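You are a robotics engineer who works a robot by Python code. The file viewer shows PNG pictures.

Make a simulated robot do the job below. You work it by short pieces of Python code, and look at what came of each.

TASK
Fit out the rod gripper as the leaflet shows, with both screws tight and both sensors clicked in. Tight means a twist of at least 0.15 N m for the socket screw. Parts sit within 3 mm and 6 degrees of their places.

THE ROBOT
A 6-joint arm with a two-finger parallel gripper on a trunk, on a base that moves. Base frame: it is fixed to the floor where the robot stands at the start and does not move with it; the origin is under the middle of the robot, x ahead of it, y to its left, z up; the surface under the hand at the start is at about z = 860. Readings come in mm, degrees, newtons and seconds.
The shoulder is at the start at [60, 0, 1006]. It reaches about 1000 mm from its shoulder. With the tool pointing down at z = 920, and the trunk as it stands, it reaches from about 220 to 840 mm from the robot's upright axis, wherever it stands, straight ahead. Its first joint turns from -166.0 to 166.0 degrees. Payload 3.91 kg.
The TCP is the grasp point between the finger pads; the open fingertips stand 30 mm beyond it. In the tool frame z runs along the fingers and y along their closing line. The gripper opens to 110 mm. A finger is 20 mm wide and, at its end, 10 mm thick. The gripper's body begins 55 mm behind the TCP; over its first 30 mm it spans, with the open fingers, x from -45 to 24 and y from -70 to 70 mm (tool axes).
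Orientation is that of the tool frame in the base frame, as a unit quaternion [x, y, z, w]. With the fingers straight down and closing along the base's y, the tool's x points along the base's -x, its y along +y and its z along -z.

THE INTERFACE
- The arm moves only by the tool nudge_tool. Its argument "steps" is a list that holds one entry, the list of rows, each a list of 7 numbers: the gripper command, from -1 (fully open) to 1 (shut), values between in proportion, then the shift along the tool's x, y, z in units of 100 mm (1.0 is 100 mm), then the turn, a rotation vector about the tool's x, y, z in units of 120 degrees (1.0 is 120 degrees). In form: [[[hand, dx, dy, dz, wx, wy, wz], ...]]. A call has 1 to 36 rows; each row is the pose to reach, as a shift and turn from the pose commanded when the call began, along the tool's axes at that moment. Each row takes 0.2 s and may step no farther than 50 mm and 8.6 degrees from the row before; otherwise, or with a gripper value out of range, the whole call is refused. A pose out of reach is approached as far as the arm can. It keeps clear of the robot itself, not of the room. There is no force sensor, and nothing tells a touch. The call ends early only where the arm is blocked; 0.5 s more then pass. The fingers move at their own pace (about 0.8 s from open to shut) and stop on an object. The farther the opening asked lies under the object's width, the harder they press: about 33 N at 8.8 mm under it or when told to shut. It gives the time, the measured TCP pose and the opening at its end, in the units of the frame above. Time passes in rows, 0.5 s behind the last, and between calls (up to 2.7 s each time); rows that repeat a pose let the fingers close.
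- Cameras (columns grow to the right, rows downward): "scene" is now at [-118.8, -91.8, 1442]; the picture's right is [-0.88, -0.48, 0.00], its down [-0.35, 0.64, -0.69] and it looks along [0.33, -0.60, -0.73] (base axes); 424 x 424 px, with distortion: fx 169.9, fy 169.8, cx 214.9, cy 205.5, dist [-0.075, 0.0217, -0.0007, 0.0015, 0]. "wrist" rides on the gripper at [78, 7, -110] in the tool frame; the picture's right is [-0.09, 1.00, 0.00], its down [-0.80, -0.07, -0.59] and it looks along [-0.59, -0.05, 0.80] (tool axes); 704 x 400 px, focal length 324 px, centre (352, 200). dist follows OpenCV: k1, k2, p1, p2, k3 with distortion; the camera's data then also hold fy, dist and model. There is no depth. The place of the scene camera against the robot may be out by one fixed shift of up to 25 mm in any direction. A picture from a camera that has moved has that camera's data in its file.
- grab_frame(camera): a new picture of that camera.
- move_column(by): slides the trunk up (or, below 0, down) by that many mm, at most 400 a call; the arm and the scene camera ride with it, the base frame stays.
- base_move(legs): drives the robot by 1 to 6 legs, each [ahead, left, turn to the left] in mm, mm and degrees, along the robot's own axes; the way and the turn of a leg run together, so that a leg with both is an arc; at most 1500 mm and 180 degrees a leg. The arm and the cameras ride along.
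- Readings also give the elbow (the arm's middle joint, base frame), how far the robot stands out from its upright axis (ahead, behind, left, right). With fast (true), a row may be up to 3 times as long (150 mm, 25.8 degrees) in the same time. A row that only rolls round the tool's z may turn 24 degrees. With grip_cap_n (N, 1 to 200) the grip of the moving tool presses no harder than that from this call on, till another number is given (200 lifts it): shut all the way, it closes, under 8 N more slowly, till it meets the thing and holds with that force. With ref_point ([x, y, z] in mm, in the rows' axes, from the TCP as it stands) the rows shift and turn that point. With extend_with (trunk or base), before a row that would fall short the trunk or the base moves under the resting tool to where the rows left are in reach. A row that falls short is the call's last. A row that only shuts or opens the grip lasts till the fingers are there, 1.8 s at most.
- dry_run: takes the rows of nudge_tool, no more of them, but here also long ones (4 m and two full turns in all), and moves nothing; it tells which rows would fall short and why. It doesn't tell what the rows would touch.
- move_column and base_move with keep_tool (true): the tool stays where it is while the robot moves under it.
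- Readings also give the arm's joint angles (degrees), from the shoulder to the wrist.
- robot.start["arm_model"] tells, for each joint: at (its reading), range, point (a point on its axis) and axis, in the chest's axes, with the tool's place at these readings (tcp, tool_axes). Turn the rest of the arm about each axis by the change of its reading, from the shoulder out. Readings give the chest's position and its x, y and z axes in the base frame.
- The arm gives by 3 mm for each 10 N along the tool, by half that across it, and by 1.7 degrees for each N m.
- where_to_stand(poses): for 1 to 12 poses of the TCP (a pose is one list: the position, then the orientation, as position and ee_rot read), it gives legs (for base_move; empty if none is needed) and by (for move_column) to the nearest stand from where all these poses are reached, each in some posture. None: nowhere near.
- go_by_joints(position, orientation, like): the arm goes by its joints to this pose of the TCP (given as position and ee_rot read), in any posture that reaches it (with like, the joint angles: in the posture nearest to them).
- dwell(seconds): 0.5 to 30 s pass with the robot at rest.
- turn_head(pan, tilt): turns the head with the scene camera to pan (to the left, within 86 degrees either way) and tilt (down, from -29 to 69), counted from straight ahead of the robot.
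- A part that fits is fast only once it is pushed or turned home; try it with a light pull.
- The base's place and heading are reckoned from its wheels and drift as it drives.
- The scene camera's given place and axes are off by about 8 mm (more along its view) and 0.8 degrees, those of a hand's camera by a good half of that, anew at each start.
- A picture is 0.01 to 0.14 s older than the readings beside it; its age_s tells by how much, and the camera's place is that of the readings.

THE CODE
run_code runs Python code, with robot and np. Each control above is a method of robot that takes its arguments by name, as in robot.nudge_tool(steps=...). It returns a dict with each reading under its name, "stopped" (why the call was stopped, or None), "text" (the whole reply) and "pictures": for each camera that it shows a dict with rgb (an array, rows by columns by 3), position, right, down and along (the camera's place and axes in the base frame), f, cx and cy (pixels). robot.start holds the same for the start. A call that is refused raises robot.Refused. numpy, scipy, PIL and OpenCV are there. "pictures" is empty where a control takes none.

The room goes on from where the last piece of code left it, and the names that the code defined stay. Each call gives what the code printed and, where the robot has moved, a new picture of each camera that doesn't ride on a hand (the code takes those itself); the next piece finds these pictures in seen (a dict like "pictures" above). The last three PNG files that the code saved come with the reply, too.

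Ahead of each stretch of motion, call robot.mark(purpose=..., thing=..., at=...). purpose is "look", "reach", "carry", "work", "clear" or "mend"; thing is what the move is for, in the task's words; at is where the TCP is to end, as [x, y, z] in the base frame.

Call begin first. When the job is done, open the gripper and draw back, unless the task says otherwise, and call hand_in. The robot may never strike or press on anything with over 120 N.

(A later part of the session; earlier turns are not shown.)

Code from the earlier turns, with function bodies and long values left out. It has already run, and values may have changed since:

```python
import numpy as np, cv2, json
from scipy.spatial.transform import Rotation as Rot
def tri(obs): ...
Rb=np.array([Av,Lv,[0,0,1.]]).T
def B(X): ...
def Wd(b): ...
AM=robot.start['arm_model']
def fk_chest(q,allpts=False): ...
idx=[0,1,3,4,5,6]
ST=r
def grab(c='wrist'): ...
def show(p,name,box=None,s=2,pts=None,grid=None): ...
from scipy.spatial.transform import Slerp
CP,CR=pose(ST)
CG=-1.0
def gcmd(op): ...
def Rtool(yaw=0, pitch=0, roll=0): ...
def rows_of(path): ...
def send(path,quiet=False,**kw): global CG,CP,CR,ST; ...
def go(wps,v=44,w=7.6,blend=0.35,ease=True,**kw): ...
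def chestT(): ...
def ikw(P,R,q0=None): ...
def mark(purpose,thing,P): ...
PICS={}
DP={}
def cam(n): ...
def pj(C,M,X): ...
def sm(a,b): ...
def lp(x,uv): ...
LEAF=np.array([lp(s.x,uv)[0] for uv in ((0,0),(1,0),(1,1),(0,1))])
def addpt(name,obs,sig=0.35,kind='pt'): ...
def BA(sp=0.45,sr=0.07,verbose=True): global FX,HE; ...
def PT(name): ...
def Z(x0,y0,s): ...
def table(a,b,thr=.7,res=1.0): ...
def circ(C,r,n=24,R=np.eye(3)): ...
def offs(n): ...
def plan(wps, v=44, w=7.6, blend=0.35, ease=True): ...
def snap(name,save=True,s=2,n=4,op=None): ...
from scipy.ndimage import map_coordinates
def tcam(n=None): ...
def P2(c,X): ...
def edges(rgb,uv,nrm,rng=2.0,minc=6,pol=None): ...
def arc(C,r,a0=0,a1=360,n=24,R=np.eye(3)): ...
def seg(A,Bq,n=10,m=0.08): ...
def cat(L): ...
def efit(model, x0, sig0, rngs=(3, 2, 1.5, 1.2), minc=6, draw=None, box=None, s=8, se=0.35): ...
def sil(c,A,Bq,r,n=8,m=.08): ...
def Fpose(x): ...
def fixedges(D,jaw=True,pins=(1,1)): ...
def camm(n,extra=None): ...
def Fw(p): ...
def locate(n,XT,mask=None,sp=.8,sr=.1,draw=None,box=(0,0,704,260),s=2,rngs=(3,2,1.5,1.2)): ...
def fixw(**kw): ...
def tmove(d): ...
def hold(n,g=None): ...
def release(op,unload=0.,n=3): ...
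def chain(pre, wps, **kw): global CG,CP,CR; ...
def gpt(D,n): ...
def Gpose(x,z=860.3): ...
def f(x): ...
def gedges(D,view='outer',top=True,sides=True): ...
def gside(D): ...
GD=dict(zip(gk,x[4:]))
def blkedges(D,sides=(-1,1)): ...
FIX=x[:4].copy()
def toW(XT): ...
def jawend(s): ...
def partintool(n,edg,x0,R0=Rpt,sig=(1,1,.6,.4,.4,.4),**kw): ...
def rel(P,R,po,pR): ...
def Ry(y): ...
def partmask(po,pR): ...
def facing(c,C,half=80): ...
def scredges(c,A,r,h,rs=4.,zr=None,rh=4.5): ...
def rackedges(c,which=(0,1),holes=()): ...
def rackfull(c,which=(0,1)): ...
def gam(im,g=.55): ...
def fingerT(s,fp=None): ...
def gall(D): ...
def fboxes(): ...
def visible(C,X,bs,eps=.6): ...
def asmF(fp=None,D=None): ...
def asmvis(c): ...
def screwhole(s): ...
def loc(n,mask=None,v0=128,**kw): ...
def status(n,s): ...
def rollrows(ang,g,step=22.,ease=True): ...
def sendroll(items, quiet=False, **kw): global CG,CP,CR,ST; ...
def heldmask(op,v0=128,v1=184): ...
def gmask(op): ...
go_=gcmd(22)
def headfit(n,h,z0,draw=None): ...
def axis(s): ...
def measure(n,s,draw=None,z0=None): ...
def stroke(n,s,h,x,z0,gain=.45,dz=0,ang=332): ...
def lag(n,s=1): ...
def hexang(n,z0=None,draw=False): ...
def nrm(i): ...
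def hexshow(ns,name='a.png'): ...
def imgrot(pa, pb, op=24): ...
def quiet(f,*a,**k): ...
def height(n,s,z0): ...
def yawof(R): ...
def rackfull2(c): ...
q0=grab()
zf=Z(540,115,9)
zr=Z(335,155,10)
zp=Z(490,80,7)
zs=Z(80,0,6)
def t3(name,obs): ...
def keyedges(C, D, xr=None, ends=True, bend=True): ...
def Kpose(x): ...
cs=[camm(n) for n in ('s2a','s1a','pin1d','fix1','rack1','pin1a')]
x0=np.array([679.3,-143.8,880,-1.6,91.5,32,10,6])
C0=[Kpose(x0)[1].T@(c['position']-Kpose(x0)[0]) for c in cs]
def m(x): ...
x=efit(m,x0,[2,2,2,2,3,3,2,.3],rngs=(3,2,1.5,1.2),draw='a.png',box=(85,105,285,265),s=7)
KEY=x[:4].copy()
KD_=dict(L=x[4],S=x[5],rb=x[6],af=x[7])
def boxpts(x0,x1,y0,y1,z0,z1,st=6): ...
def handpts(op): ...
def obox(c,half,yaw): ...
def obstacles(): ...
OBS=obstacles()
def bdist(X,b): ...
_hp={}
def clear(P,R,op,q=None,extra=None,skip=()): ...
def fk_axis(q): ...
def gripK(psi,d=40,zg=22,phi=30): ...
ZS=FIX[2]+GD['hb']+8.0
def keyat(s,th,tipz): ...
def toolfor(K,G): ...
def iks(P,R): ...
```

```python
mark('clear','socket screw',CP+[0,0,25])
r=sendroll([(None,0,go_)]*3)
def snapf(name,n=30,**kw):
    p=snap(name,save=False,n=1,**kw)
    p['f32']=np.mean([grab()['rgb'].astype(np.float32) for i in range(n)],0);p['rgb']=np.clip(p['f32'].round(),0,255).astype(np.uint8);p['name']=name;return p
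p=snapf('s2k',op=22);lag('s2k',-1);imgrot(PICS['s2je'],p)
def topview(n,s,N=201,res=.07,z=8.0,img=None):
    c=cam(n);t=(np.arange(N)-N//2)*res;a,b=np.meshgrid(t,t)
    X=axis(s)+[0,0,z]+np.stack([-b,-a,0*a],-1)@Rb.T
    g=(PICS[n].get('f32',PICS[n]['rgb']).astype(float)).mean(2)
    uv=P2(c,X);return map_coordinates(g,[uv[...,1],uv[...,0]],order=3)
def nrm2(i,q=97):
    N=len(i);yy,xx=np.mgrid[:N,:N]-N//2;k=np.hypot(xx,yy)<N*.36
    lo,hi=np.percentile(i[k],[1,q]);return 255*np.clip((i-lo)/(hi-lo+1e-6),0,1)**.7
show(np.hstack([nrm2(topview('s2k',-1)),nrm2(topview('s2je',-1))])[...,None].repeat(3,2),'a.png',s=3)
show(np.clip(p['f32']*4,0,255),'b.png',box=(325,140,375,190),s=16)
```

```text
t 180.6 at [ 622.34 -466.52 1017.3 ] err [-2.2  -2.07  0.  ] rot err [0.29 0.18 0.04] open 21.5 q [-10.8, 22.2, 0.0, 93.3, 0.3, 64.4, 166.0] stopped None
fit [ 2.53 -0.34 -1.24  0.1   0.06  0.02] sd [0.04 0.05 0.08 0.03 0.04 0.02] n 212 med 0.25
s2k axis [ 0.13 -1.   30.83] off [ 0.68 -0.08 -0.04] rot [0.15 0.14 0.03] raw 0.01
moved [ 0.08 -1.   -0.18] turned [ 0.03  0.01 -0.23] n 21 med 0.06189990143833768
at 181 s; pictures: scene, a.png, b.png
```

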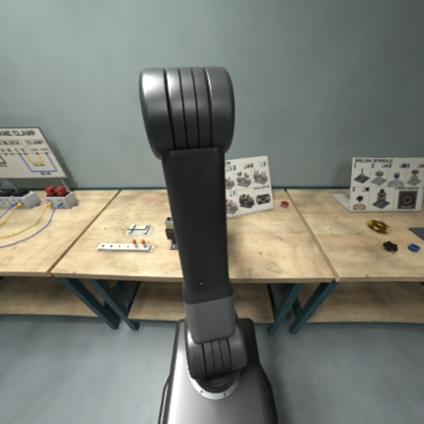

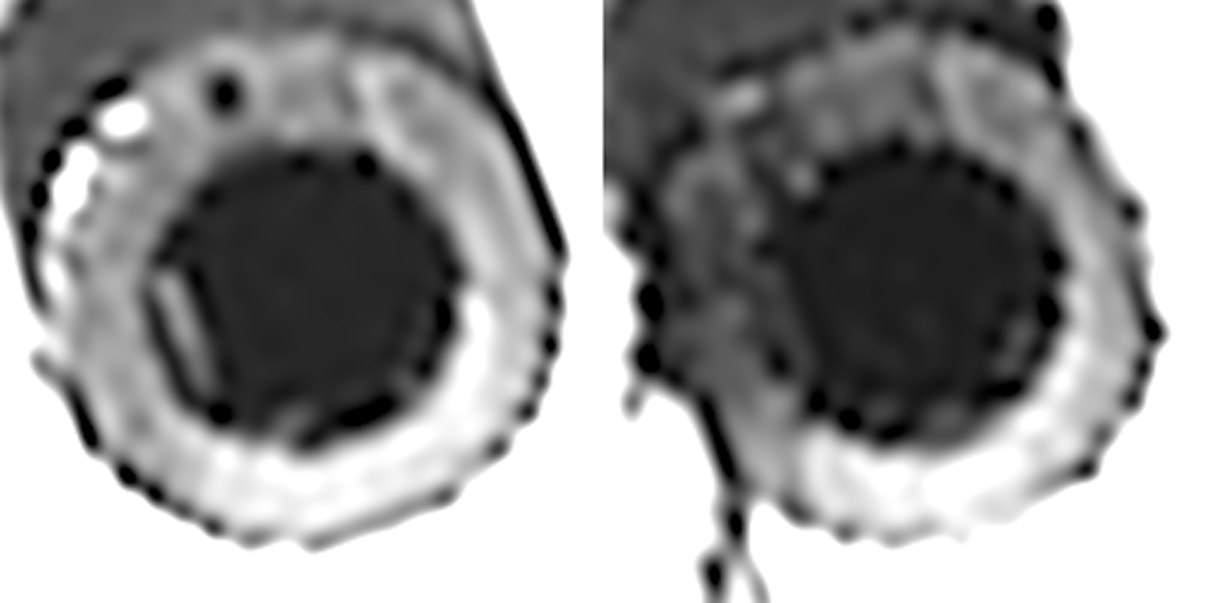

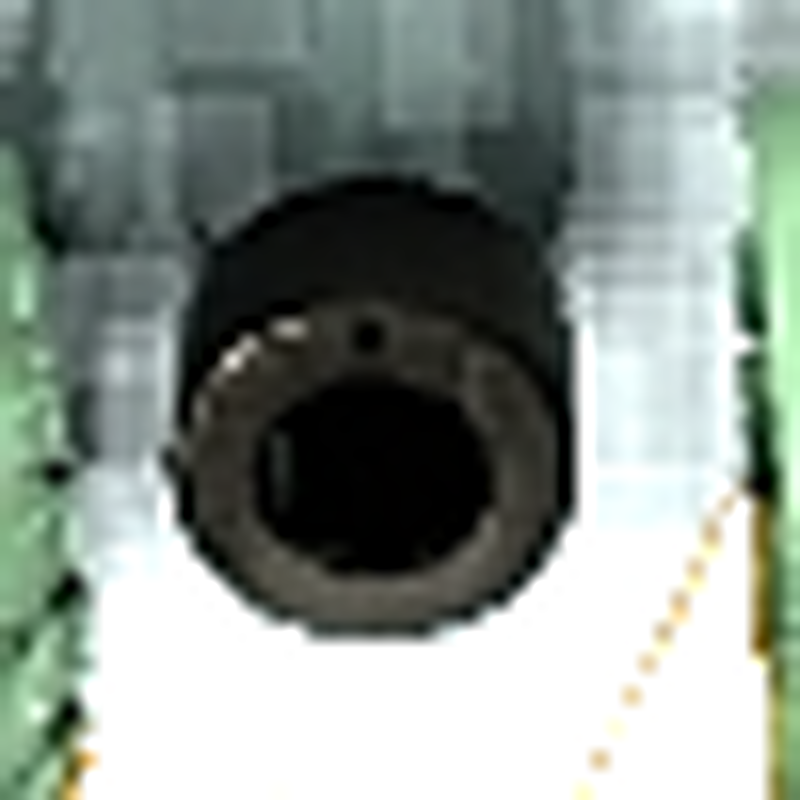

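```python
ns=['s1j2b','s1j3','s1j4','s1j5','s2c','s2d','s2f','s2k']
ims=[nrm2(topview(n,1)) for n in ns]
show(np.vstack([np.hstack(ims[:4]),np.hstack(ims[4:])])[...,None].repeat(3,2),'a.png',s=1.8 if False else 2)
a=np.mean([topview(n,1) for n in ('s2d','s2f','s2g','s2h','s2i')],0);b=np.mean([topview(n,1) for n in ('s2e','s2ge','s2he','s2ie','s2je','s2k')],0)
show(np.hstack([nrm2(a),nrm2(b)])[...,None].repeat(3,2),'b.png',s=3)
```

```text
at 181 s; pictures: a.png, b.png
```

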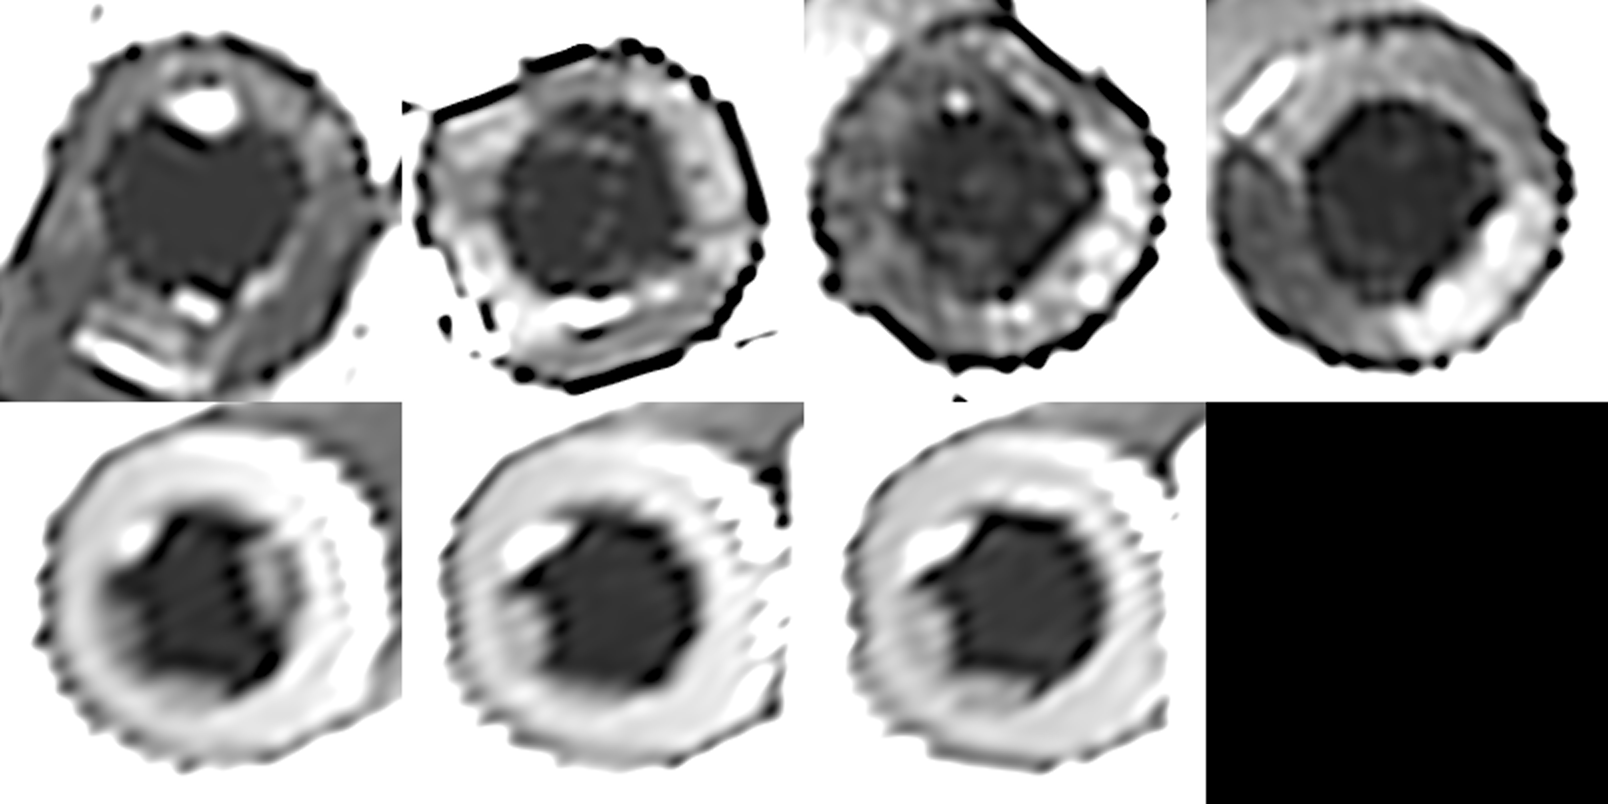

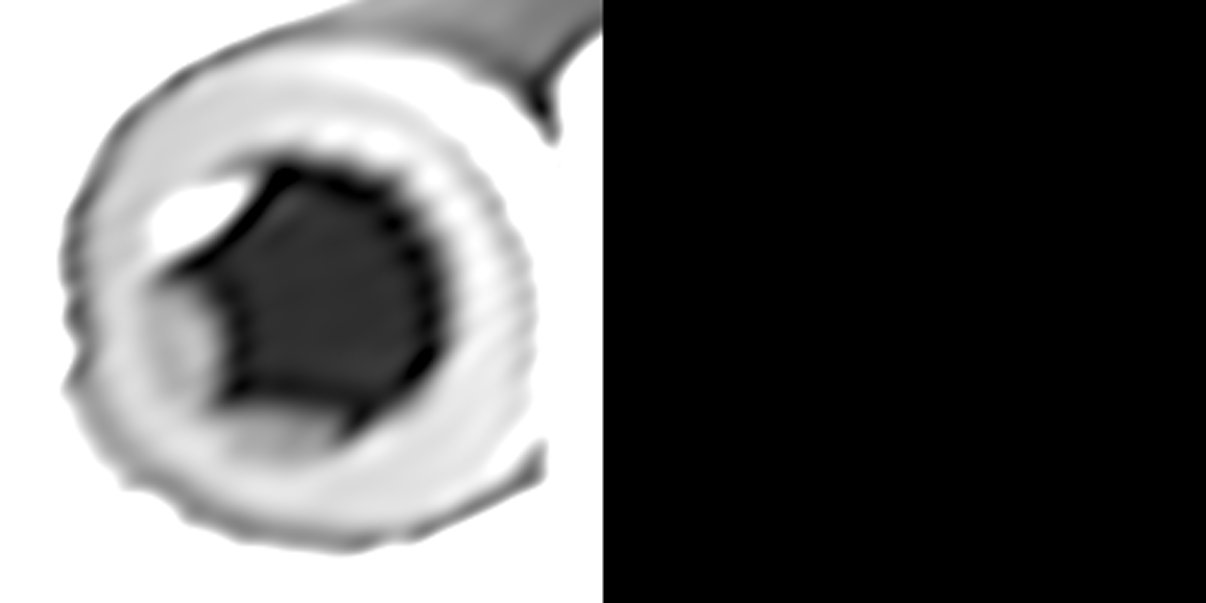

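```python
GK=gripK(20,d=40,zg=24.5)
Pk,Rk=toolfor(Kpose(KEY),GK)
g=gcmd(17)
pre=Pk-Rk[:,2]*32
def mid(Ra,Rb_,t): return Slerp([0,1],Rot.from_matrix([Ra,Rb_]))(t).as_matrix()
y0=yawof(CR);print(y0)
wps=[(CP+[0,0,22],Rtool(y0+6),CG,15),(Wd([622,-455,1068]),Rtool(y0+25),CG),(Wd([635,-330,1085]),Rtool(-50),CG),(Wd([650,-190,1060]),Rtool(30),CG),(pre-Rk[:,2]*40,mid(Rtool(30),Rk,.9),g),(pre,Rk,g,20)]
path=plan(wps,w=8.3)
def check2(path,op,extra=None,every=3,skip=()):
    q=ST['joint angles'];qp=np.array(q)
    for i,(P,R,g) in enumerate(path):
        q,e=ikw(P,R,q);cl=clear(P,R,op,q,extra,skip);k=min(cl,key=lambda n:cl[n][0]);dq=np.abs(q-qp).max();qp=q
        if i%every==0 or i==len(path)-1 or e>1 or dq>22: print(i,B(P).round(0),q[idx].round(0),round(e,1),'dq',round(dq),k,cl[k])
check2(path,22)
print(len(path),robot.dry_run(steps=[rows_of(path[:36])])['text'])
```

```text
-155.00000000000003
0 [ 625. -464. 1022.] [-11.  22.  93.   0.  65. 165.] 0.0 dq 1 fing (5.7, 'fix0')
3 [ 623. -457. 1061.] [-12.  19.  90.   0.  71. 147.] 0.0 dq 8 fing (15.8, 'fix1')
6 [ 625. -424. 1072.] [-16.  19.  88.   0.  73. 127.] 0.0 dq 7 fing (25.7, 'fix1')
9 [ 629. -386. 1077.] [-21.  20.  85.   0.  74. 107.] 0.0 dq 7 fing (33.6, 'fix2')
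12 [ 633. -348. 1083.] [-25.  22.  83.   0.  76.  87.] 0.0 dq 7 fing (36.1, 'fix10')
15 [ 637. -307. 1081.] [-29.  24.  80.   0.  76.  67.] 0.0 dq 7 fing (34.5, 'fix8')
18 [ 642. -265. 1073.] [-34.  27.  77.   0.  76.  47.] 0.0 dq 7 fing (47.3, 'fix8')
21 [ 647. -222. 1066.] [-37.  30.  73.   0.  77.  26.] 0.0 dq 7 fing (59.6, 'fix7')
24 [ 648. -177. 1049.] [-42.  35.  70.  -4.  76.   8.] 0.0 dq 4 fing (84.3, 'fix7')
27 [ 643. -125. 1006.] [-51.  42.  70. -18.  73.   2.] 0.0 dq 5 fing (66.4, 'sens1')
30 [637. -73. 962.] [-58.  49.  71. -33.  70.  -3.] 0.0 dq 5 fing (56.8, 'rest2')
33 [655. -83. 927.] [-57.  52.  74. -40.  64.  -4.] 0.0 dq 1 fing (21.8, 'rest2')
34 would fall short: row 24 (row 24: joint 6 at its end (1 is at the shoulder); short by 10.0 mm and 198.0 degrees; another posture of the arm reaches the last pose; with extend_with the robot looks for a place from which the rows are in reach)
at 181 s; pictures: scene
```

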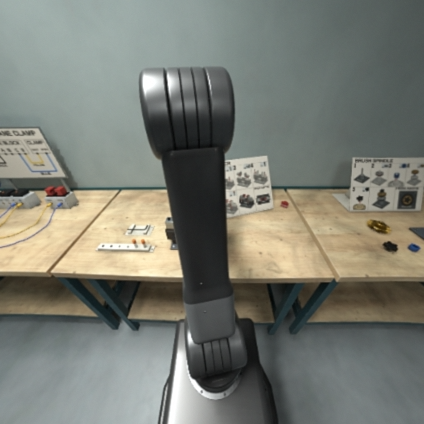

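```python
def rows_of(path):
    out=[];prev=np.zeros(3)
    for P,R,g in path:
        v=Rot.from_matrix(CR.T@R).as_rotvec();n=np.linalg.norm(v)
        if n>1e-6:
            alt=v*(1-2*np.pi/n)
            if np.linalg.norm(alt-prev)<np.linalg.norm(v-prev): v=alt
        prev=v
        out.append([float(g)]+[float(x) for x in CR.T@(P-CP)/100]+[float(x) for x in np.degrees(v)/120])
    return out
t=robot.dry_run(steps=[rows_of(path[:36])])['text'];print(t)
assert 'every row' in t
mark('reach','hex key',Pk)
r=send(path)
p=snap('k1')
```

```text
every row is in reach
t 188.4 at [652.9  -84.26 929.  ] err [-1.7  -0.86  1.94] rot err [ 0.16 -0.08  0.04] open 17.4 q [-57.0, 51.1, 0.0, 75.0, -40.1, 63.9, -4.1] stopped None
at 188 s; pictures: scene, k1.png
```

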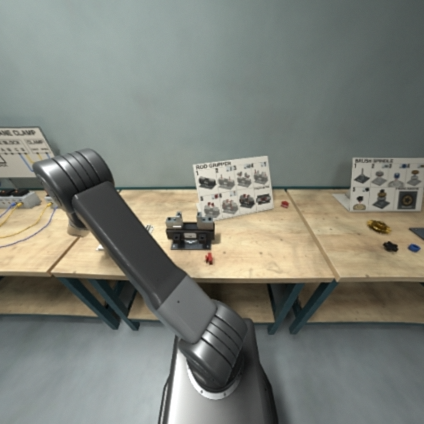

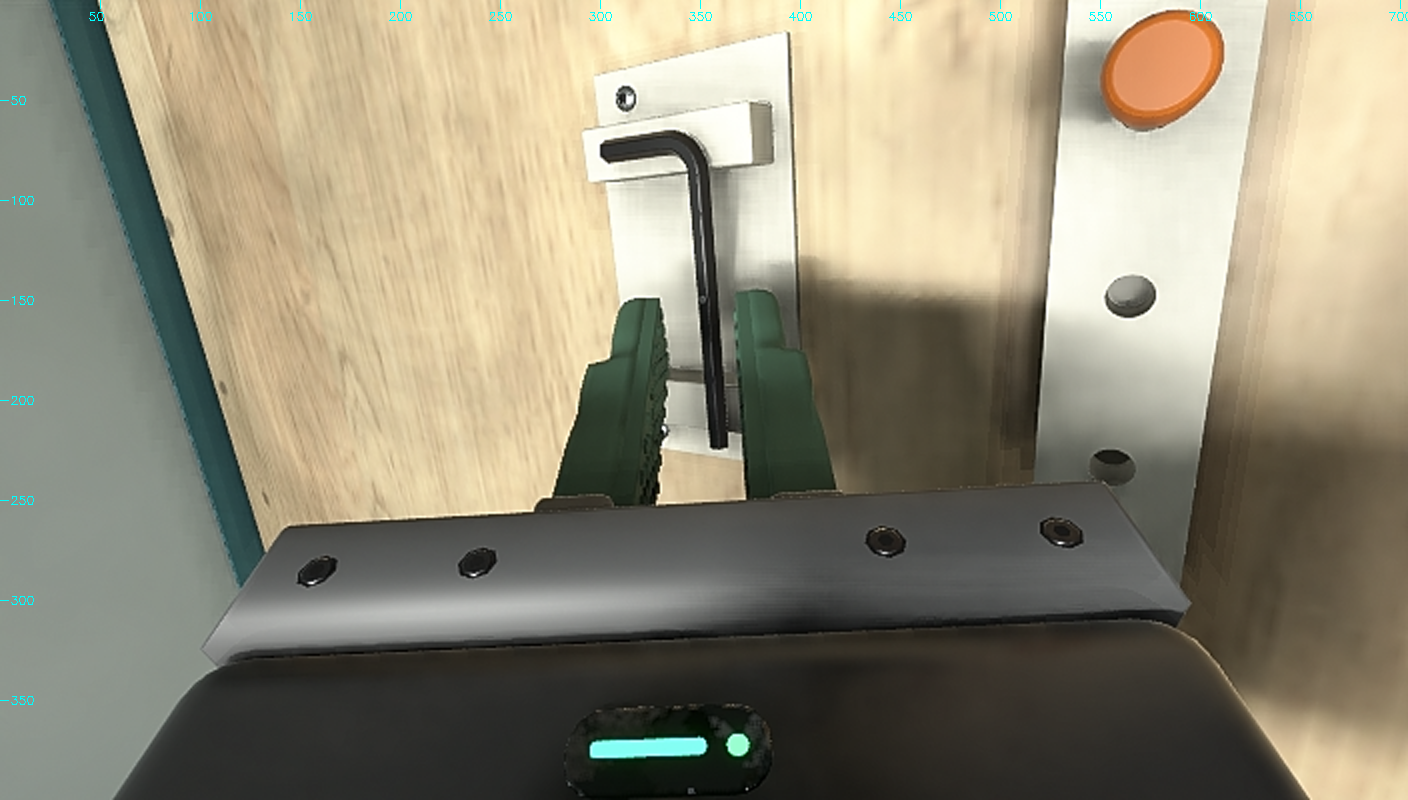

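```python
def keyloc(n,xr=None,**kw):
    DP[n]=np.zeros(6);o,R=Kpose(KEY);C=R.T@(cam(n)['position']-o);X,T=keyedges(C,KD_,xr=xr)
    P,Rt=locate(n,(X@R.T+o,T@R.T),sp=1.5,rngs=(5,3,2,1.5,1.2),**kw)
    d=Rt.T@(Pk-P);dr=np.degrees(Rot.from_matrix(Rt.T@Rk).as_rotvec());print('to go',d,dr,'off',B(offs(n)[0]));return d,dr
d,dr=keyloc('k1',draw='a.png',box=(280,50,400,235),s=6)
Rg=CR@Rot.from_rotvec(np.radians(dr)).as_matrix()
r=go([(tmove([d[0],d[1],d[2]-20]),Rg,CG,8),(tmove(d),Rg,CG,8)],ease=False)
p=snap('k2',save=False)
d,dr=keyloc('k2',draw='b.png',box=(270,70,420,255),s=6)
```

```text
fit [-0.83 -1.4   1.19 -0.04  0.03  0.02] sd [0.15 0.14 0.22 0.09 0.1  0.07] n 76 med 0.16
to go [-2.04  1.42 33.51] [-0.    0.24  0.11] off [ 0.11 -1.54  2.58]
t 189.8 at [670.18 -92.9  900.7 ] err [1.01 0.48 2.22] rot err [ 0.17 -0.09  0.22] open 17.4 q [-55.1, 53.7, 0.0, 75.6, -41.8, 60.5, -3.1] stopped None
fit [-0.39 -2.07  1.21 -0.07  0.03  0.03] sd [0.24 0.24 0.5  0.09 0.1  0.08] n 66 med 0.18
to go [ 0.11  0.93 -0.53] [0.09 0.13 0.08] off [ 1.21 -1.51  2.54]
at 190 s; pictures: scene, a.png, b.png
```

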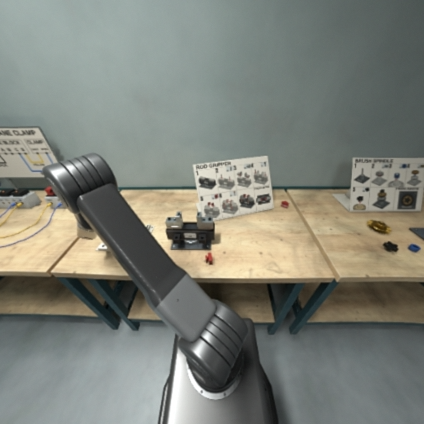

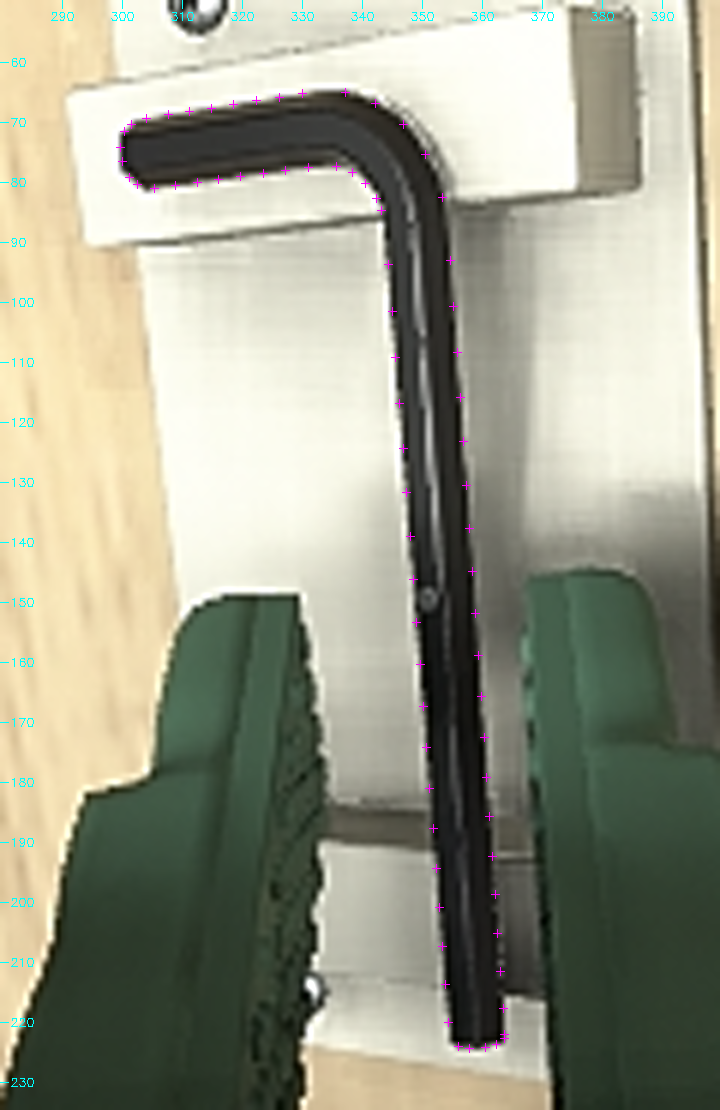

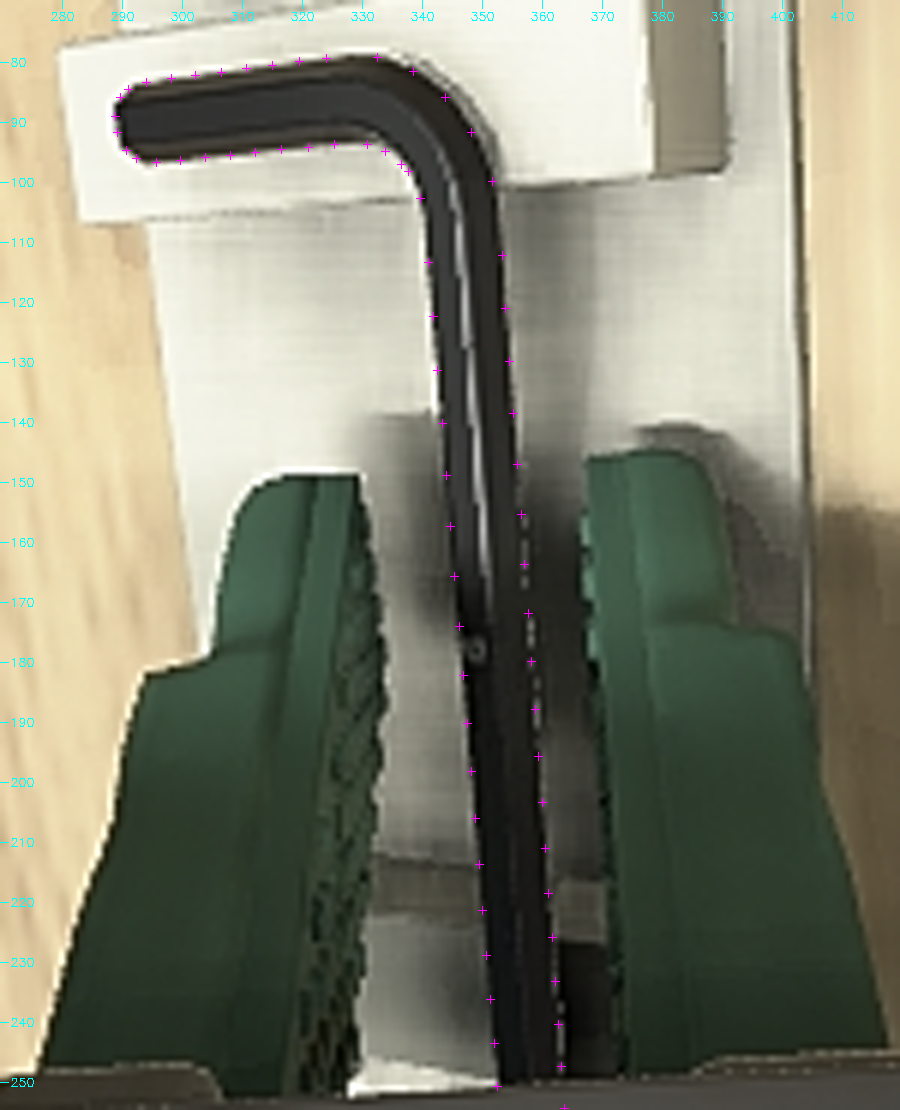

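```python
P1=tmove([0,0.7,0]);KPICK=(P1.copy(),CR.copy())
mark('carry','hex key',toolfor(keyat(1,202,ZS-3),GK)[0])
r=send(chain([(P1,CR,1.0)]*4,[(P1+[0,0,35],CR,1,12)]))
p=snap('k3',save=False)
Kt0=(-GK[1].T@GK[0],GK[1].T)   # key in the tool frame, as planned
def keyintool(n,K0,sig=(1,.4,1,1.5,1,.7),xr=[(12,30),(56,75)],**kw):
    c=tcam(n);c['rgb']=gam(c['rgb'],.8);c['mask']=np.ones((400,704),np.uint8);c['mask'][243:]=0
    G0=np.array([40.,0,0]);C=K0[1].T@(c['position']-K0[0]);X,T=keyedges(C,KD_,xr=xr,ends=kw.pop('ends',True))
    def pose_(x):
        R=K0[1]@Rot.from_rotvec(np.radians(x[3:])).as_matrix();return K0[0]+K0[1]@G0+x[:3]-R@G0,R
    def m(x):
        o,R=pose_(x);return [(c,X@R.T+o,T@R.T)]
    x=efit(m,np.zeros(6),sig,rngs=(5,3,2,1.5,1.2),**kw);K=pose_(x)
    print('tip in tool',K[0]+K[1]@[0,KD_['S'],0]);return K
Kt=keyintool('k3',Kt0,draw='a.png',box=(270,70,420,255),s=6)
print('planned tip',Kt0[0]+Kt0[1]@[0,KD_['S'],0])
```

```text
t 192.5 at [668.38 -94.16 935.3 ] err [-0.19 -0.81  2.17] rot err [ 0.15  0.16 -0.11] open 5.6 q [-55.3, 50.8, 0.0, 74.2, -40.1, 64.1, -5.7] stopped None
fit [ 0.09  0.16 -0.07 -0.56  0.83 -0.16] sd [0.26 0.07 0.74 0.48 0.35 0.23] n 44 med 0.11
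tip in tool [ 31.94 -27.95  53.6 ]
planned tip [ 32.03 -28.13  53.44]
at 193 s; pictures: scene, a.png
```

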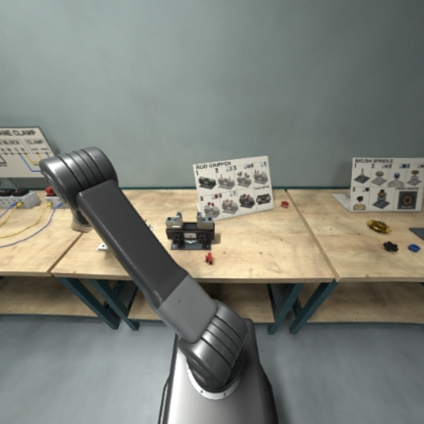

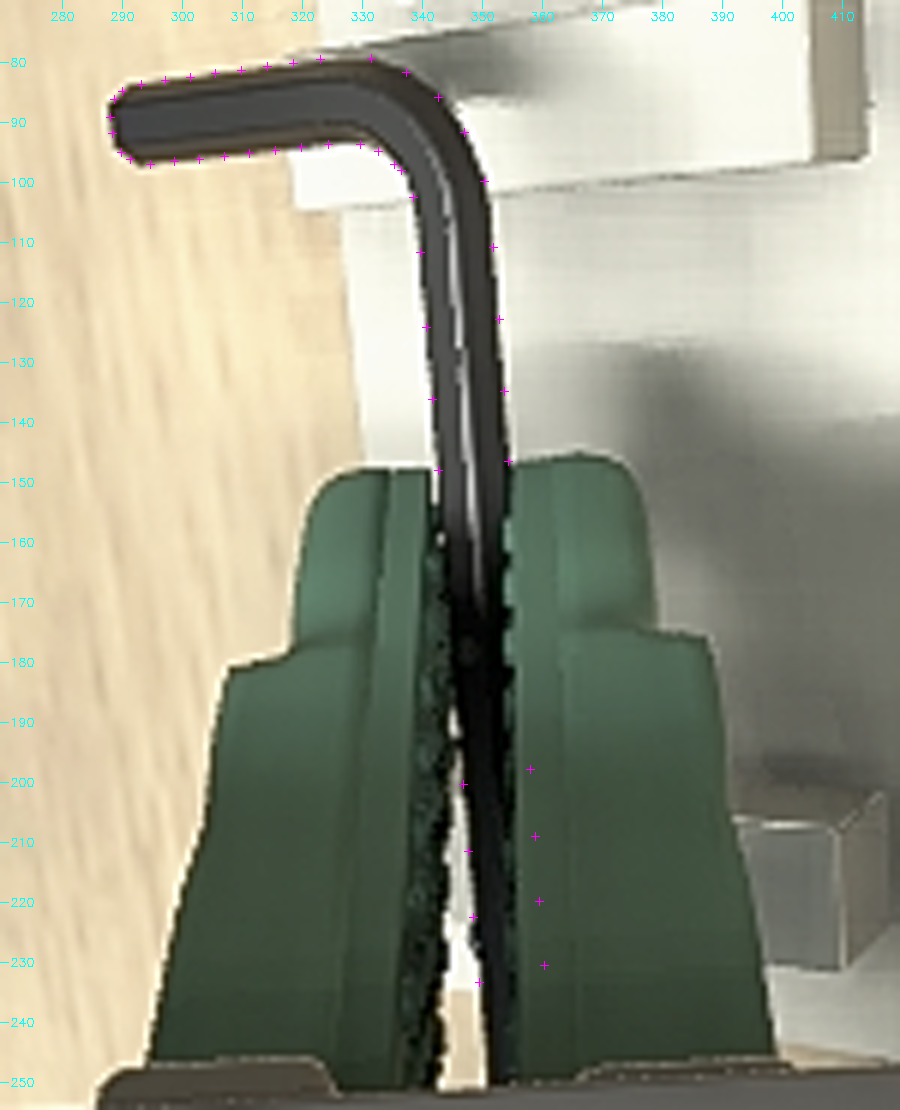

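```python
Kt=keyintool('k3',(Kt0[0]+[0.1,0,-0.45],Kt0[1]),sig=(.4,.3,.3,.3,.3,.4),xr=[(12,30)])
def GofK(K): return (-K[1].T@K[0],K[1].T)
def keypts(K): return np.vstack([np.linspace([0,0,0],[KD_['L'],0,0],20),np.linspace([0,0,0],[0,KD_['S'],0],10)])@K[1].T+K[0]
Ph,Rh=toolfor(keyat(1,203,ZS+6),GofK(Kt))
print(B(Ph))
wps=[(Wd([650,-110,1000]),mid(CR,Rh,.25),1),(Wd([590,-215,1075]),mid(CR,Rh,.72),1),(Ph+[0,0,22],Rh,1),(Ph,Rh,1,12)]
path=plan(wps,w=7.8);check2(path,6,keypts(Kt),every=2)
t=robot.dry_run(steps=[rows_of(path[:36])])['text'];print(t)
```

```text
fit [ 0.03  0.25  0.03 -0.05  0.26 -0.01] sd [0.12 0.09 0.28 0.24 0.25 0.21] n 40 med 0.13
tip in tool [ 32.11 -27.81  53.15]
[ 577.48 -292.96 1043.98]
0 [667. -95. 938.] [-55.  51.  74. -40.  65.  -9.] 0.0 dq 3 fing (36.9, 'rest2')
2 [ 659. -102.  967.] [-56.  49.  72. -39.  72. -25.] 0.0 dq 8 held (61.1, 'rest2')
4 [ 651. -110.  997.] [-57.  47.  71. -39.  78. -41.] 0.0 dq 8 fing (80.4, 'sens1')
6 [ 637. -133. 1017.] [-57.  44.  75. -41.  81. -55.] 0.0 dq 7 held (70.7, 'sens1')
8 [ 622. -159. 1035.] [-58.  41.  79. -43.  83. -68.] 0.0 dq 7 held (75.7, 'sens1')
10 [ 608. -184. 1053.] [-58.  38.  85. -46.  84. -81.] 0.0 dq 7 fing (80.5, 'fix7')
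12 [ 593. -209. 1071.] [-59.  34.  90. -50.  85. -94.] 0.0 dq 6 fing (78.6, 'fix7')
14 [ 586. -240. 1072.] [ -58.   31.   97.  -54.   83. -105.] 0.0 dq 6 held (62.7, 'fix7')
16 [ 581. -271. 1068.] [ -57.   28.  105.  -59.   79. -116.] 0.0 dq 5 held (43.3, 'fix7')
18 [ 577. -293. 1059.] [ -56.   27.  110.  -64.   76. -122.] 0.0 dq 2 held (28.6, 'fix7')
20 [ 577. -293. 1044.] [ -55.   28.  111.  -64.   75. -120.] 0.0 dq 1 held (14.0, 'fix7')
every row is in reach
at 193 s; pictures: scene
```

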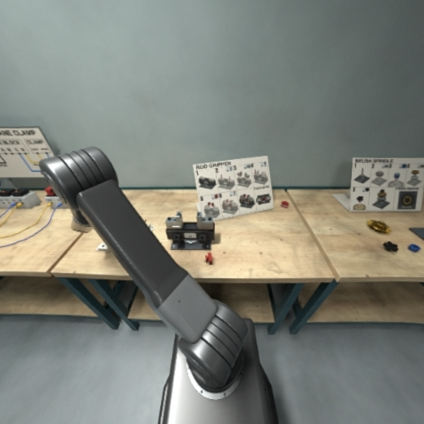

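```python
r=send(path)
p=snapf('k4',n=8)
show(p,'a.png',grid=50)
def keymask(K,op=6):
    mk=gmask(op);uv=P2(tcam(),keypts(K))
    for u,v in uv: cv2.circle(mk,(int(round(u)),int(round(v))),10,0,-1)
    return mk
def kstat(n,s,K,draw=None,box=(240,50,340,130)):
    P,R=loc(n,mask=keymask(K),draw=('c.png' if draw else None),box=(100,0,480,250),s=3);o,ro=offs(n)
    tip=P+R@(K[0]+K[1]@[0,KD_['S'],0]);A=axis(s)+[0,0,8]
    ex=B(R@K[1][:,0]);ey=B(R@K[1][:,1])
    print('tip-socket',B(tip-A),'theta',np.degrees(np.arctan2(ex[1],ex[0])).round(2)%360,'tilt',np.degrees(ey[:2]),'off',B(o),'rot',B(np.degrees(ro)))
    if draw:
        c=cam(n);show(gam(PICS[n]['rgb'],.6),draw,box=box,s=12,grid=10,pts=P2(c,np.vstack([circ(A,6.4),circ(A,3.46,6,Rb@Rot.from_euler('z',22,degrees=True).as_matrix())])))
    return tip-A
e=kstat('k4',1,Kt,'b.png')
```

```text
t 197.1 at [ 578.99 -292.55 1046.4 ] err [1.5  0.41 2.42] rot err [ 0.08 -0.18 -0.19] open 5.3 q [-55.5, 28.1, 0.0, 111.0, -64.2, 75.3, -120.4] stopped None
fit [ 1.46  0.57  0.58 -0.17  0.08  0.1 ] sd [0.09 0.12 0.11 0.05 0.05 0.04] n 186 med 0.18
tip-socket [1.86 1.07 8.41] theta 202.8 tilt [ 0.3  -0.27] off [1.64 1.46 2.14] rot [-0.27 -0.3  -0.2 ]
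at 197 s; pictures: scene, a.png, c.png, b.png
```

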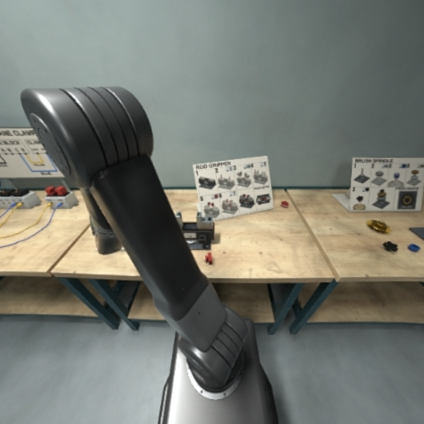

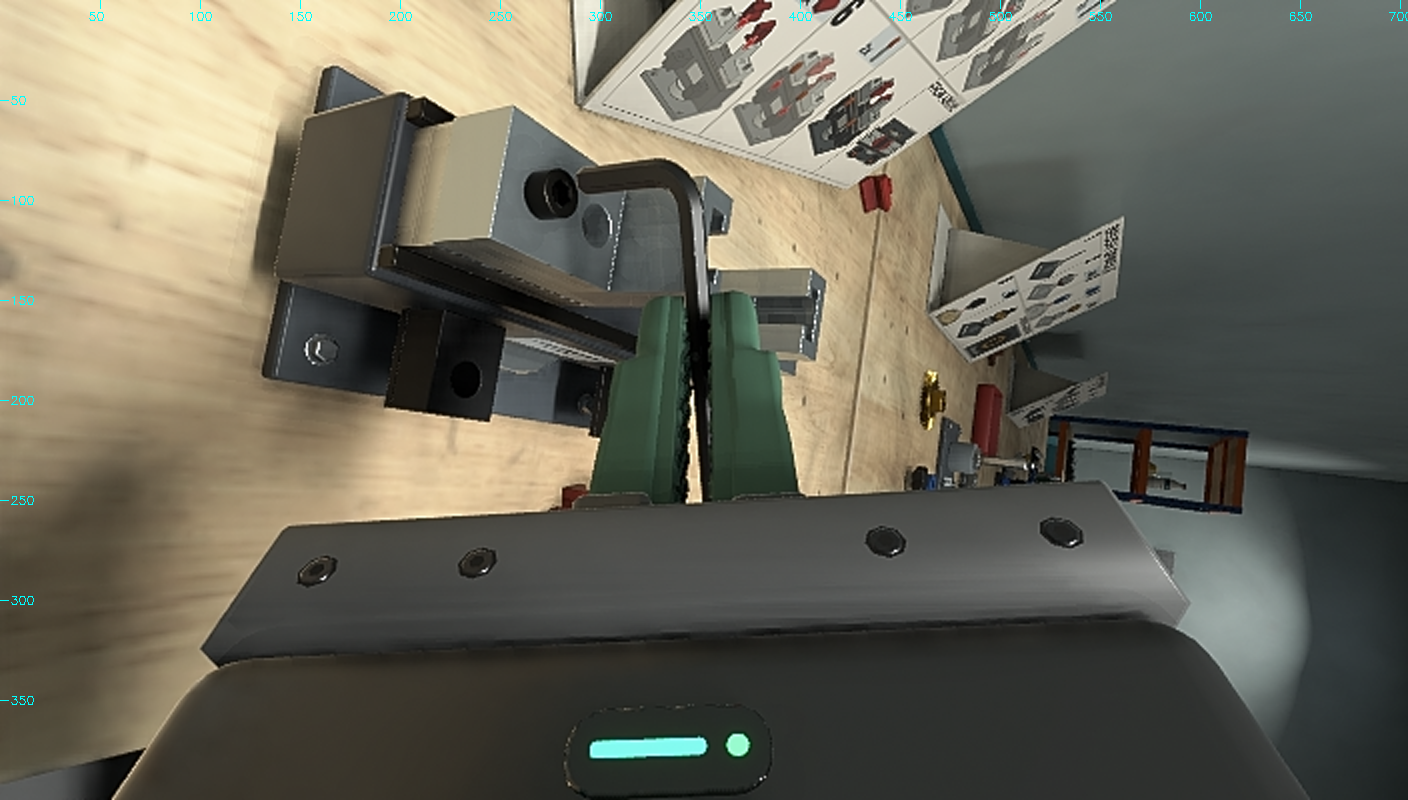

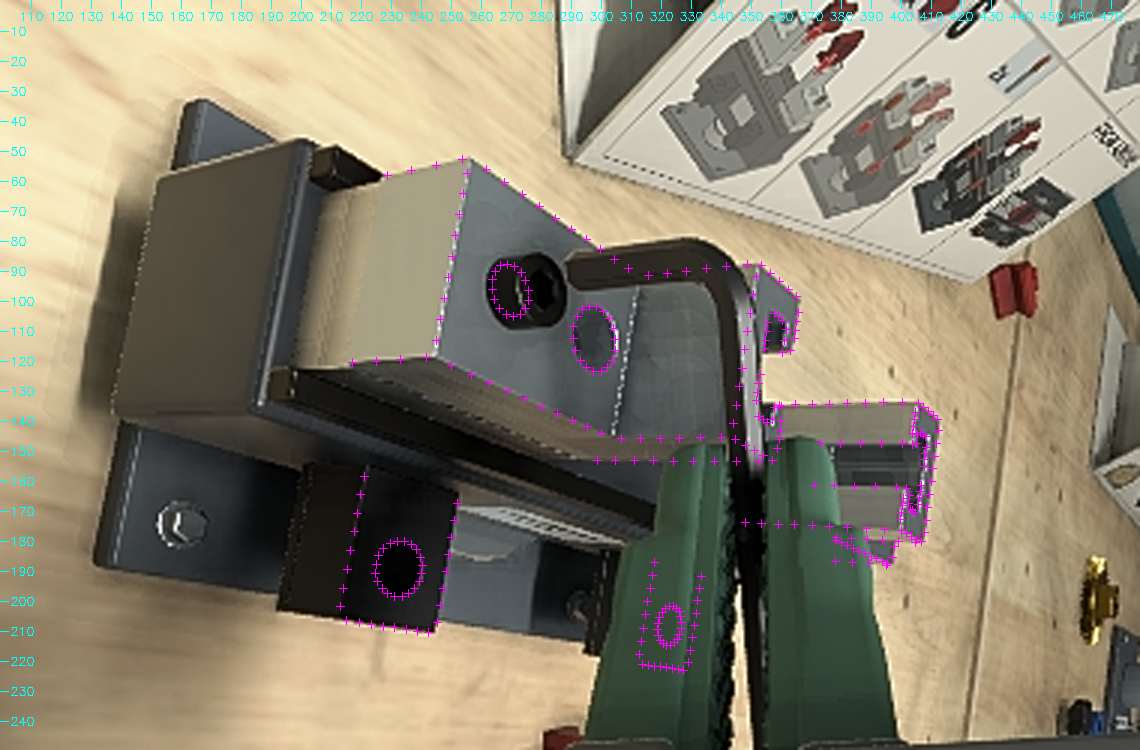

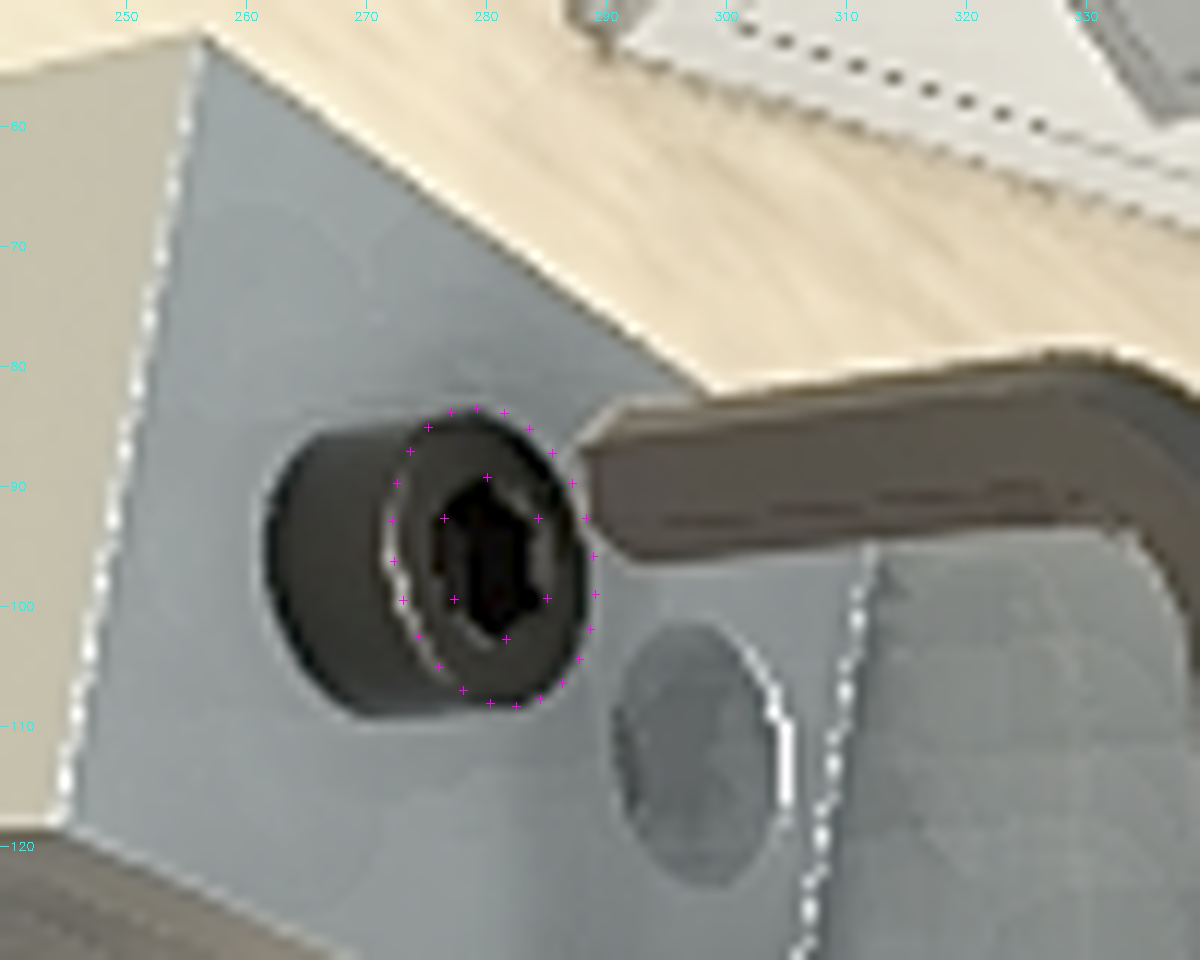

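```python
P1=CP-e*[1,1,0]+[0,0,-6.3]
r=go([(P1,CR,1,3.5)],ease=False)
p=snapf('k5',n=8);e=kstat('k5',1,Kt,'b.png')
K2=keyintool('k5',Kt,sig=(.4,.3,.3,.3,.3,.4),xr=[(12,30)],ends=False)
```

```text
t 197.8 at [ 574.04 -292.2  1040.9 ] err [-1.58  1.83  3.22] rot err [ 0.08 -0.18 -0.19] open 5.3 q [-55.7, 28.6, 0.0, 111.6, -64.4, 74.9, -119.3] stopped None
fit [ 0.88 -0.13 -1.13 -0.1   0.16  0.07] sd [0.08 0.11 0.1  0.05 0.05 0.04] n 214 med 0.2
tip-socket [-0.21  0.13  2.63] theta 202.78 tilt [ 0.26 -0.34] off [1.45 1.67 2.69] rot [-0.34 -0.26 -0.22]
fit [ 0.1   0.05  0.07  0.13  0.29 -0.04] sd [0.13 0.12 0.29 0.3  0.27 0.25] n 32 med 0.22
tip in tool [ 32.11 -27.65  53.45]
at 198 s; pictures: scene, c.png, b.png
```

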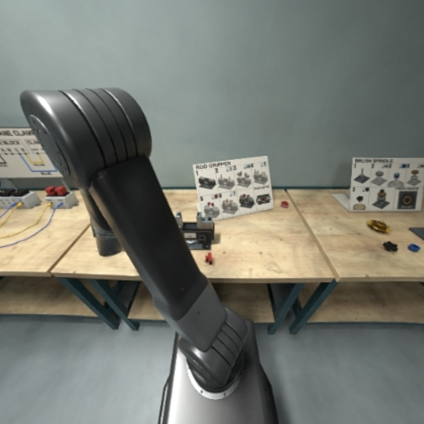

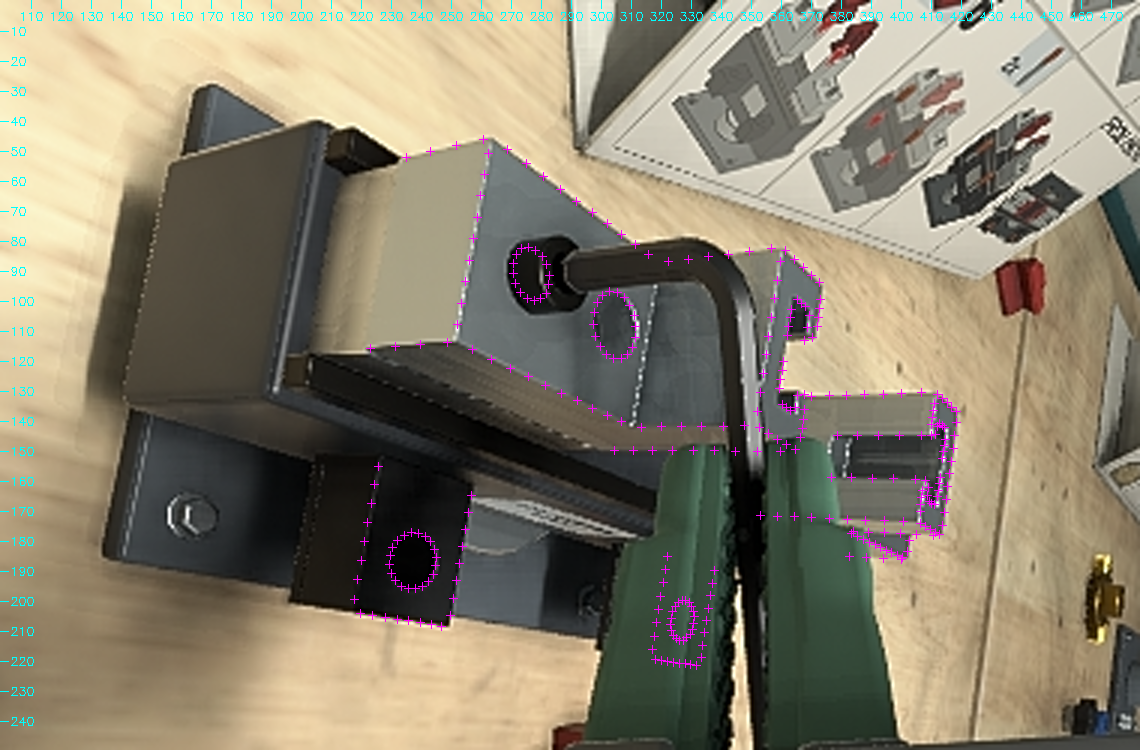

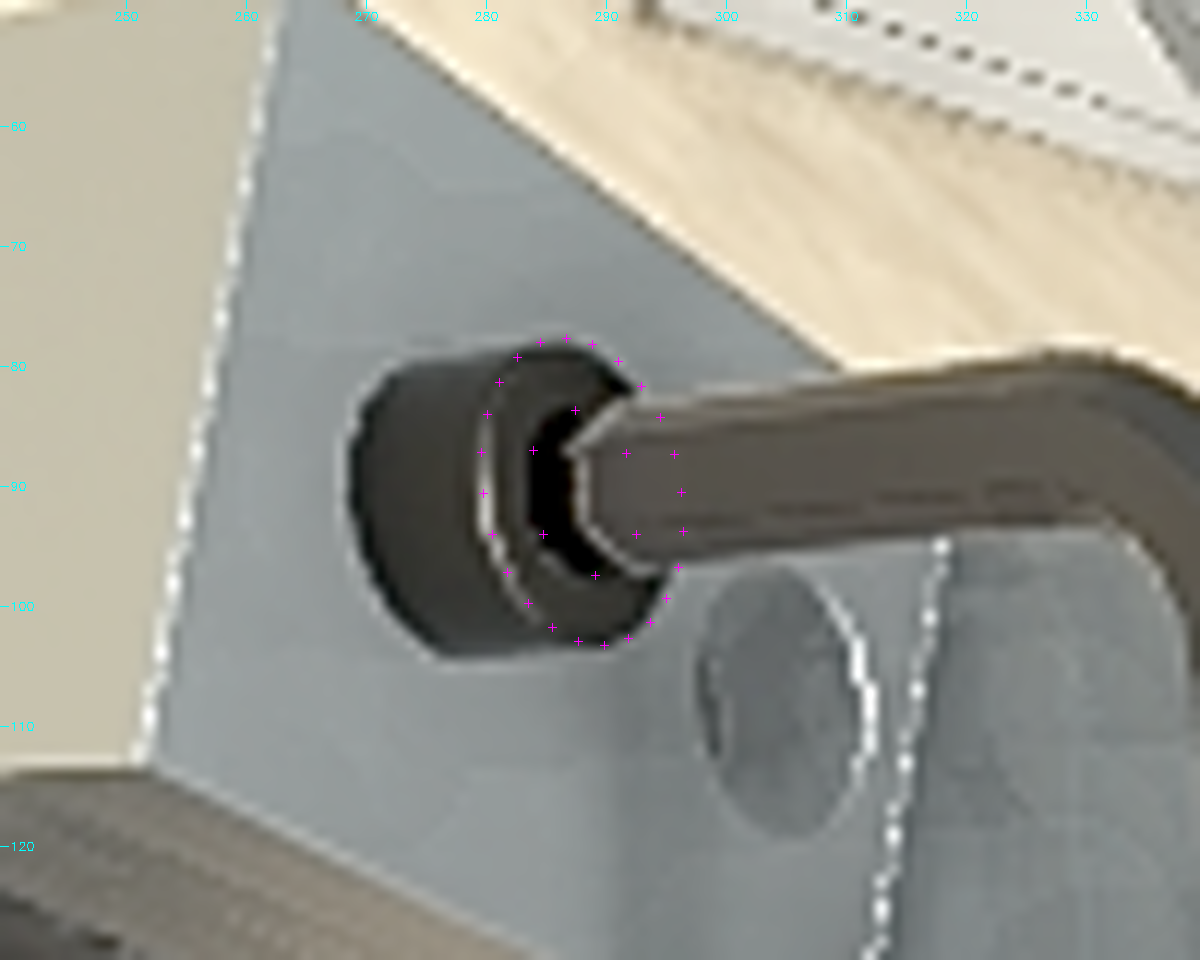

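```python
mark('work','socket screw',CP+[0,0,-6])
r=go([(CP+Wd([0.1,0,-5.2]),CR,1,1.8)],ease=False)
p=snapf('k6',n=8);e=kstat('k6',1,Kt,'b.png')
K2=keyintool('k6',Kt,sig=(.4,.3,.3,1,1,1),xr=[(12,30)],ends=False)
```

```text
t 198.7 at [ 574.84 -293.73 1036.8 ] err [-0.88  0.3   4.32] rot err [ 0.08 -0.84 -0.19] open 5.1 q [-55.8, 29.1, 0.0, 112.2, -65.0, 74.8, -117.8] stopped None
fit [ 2.    0.45 -0.9  -0.11  0.19  0.09] sd [0.08 0.11 0.1  0.05 0.05 0.04] n 210 med 0.23
tip-socket [-1.13 -0.21 -0.35] theta 202.73 tilt [ 0.98 -0.33] off [-0.11  1.35  4.26] rot [-0.32 -0.98 -0.27]
fit [ 0.26 -0.28  0.11  0.11  1.52 -0.11] sd [0.16 0.15 0.29 0.89 0.52 0.35] n 34 med 0.28
tip in tool [ 31.95 -27.59  54.18]
at 199 s; pictures: scene, c.png, b.png
```

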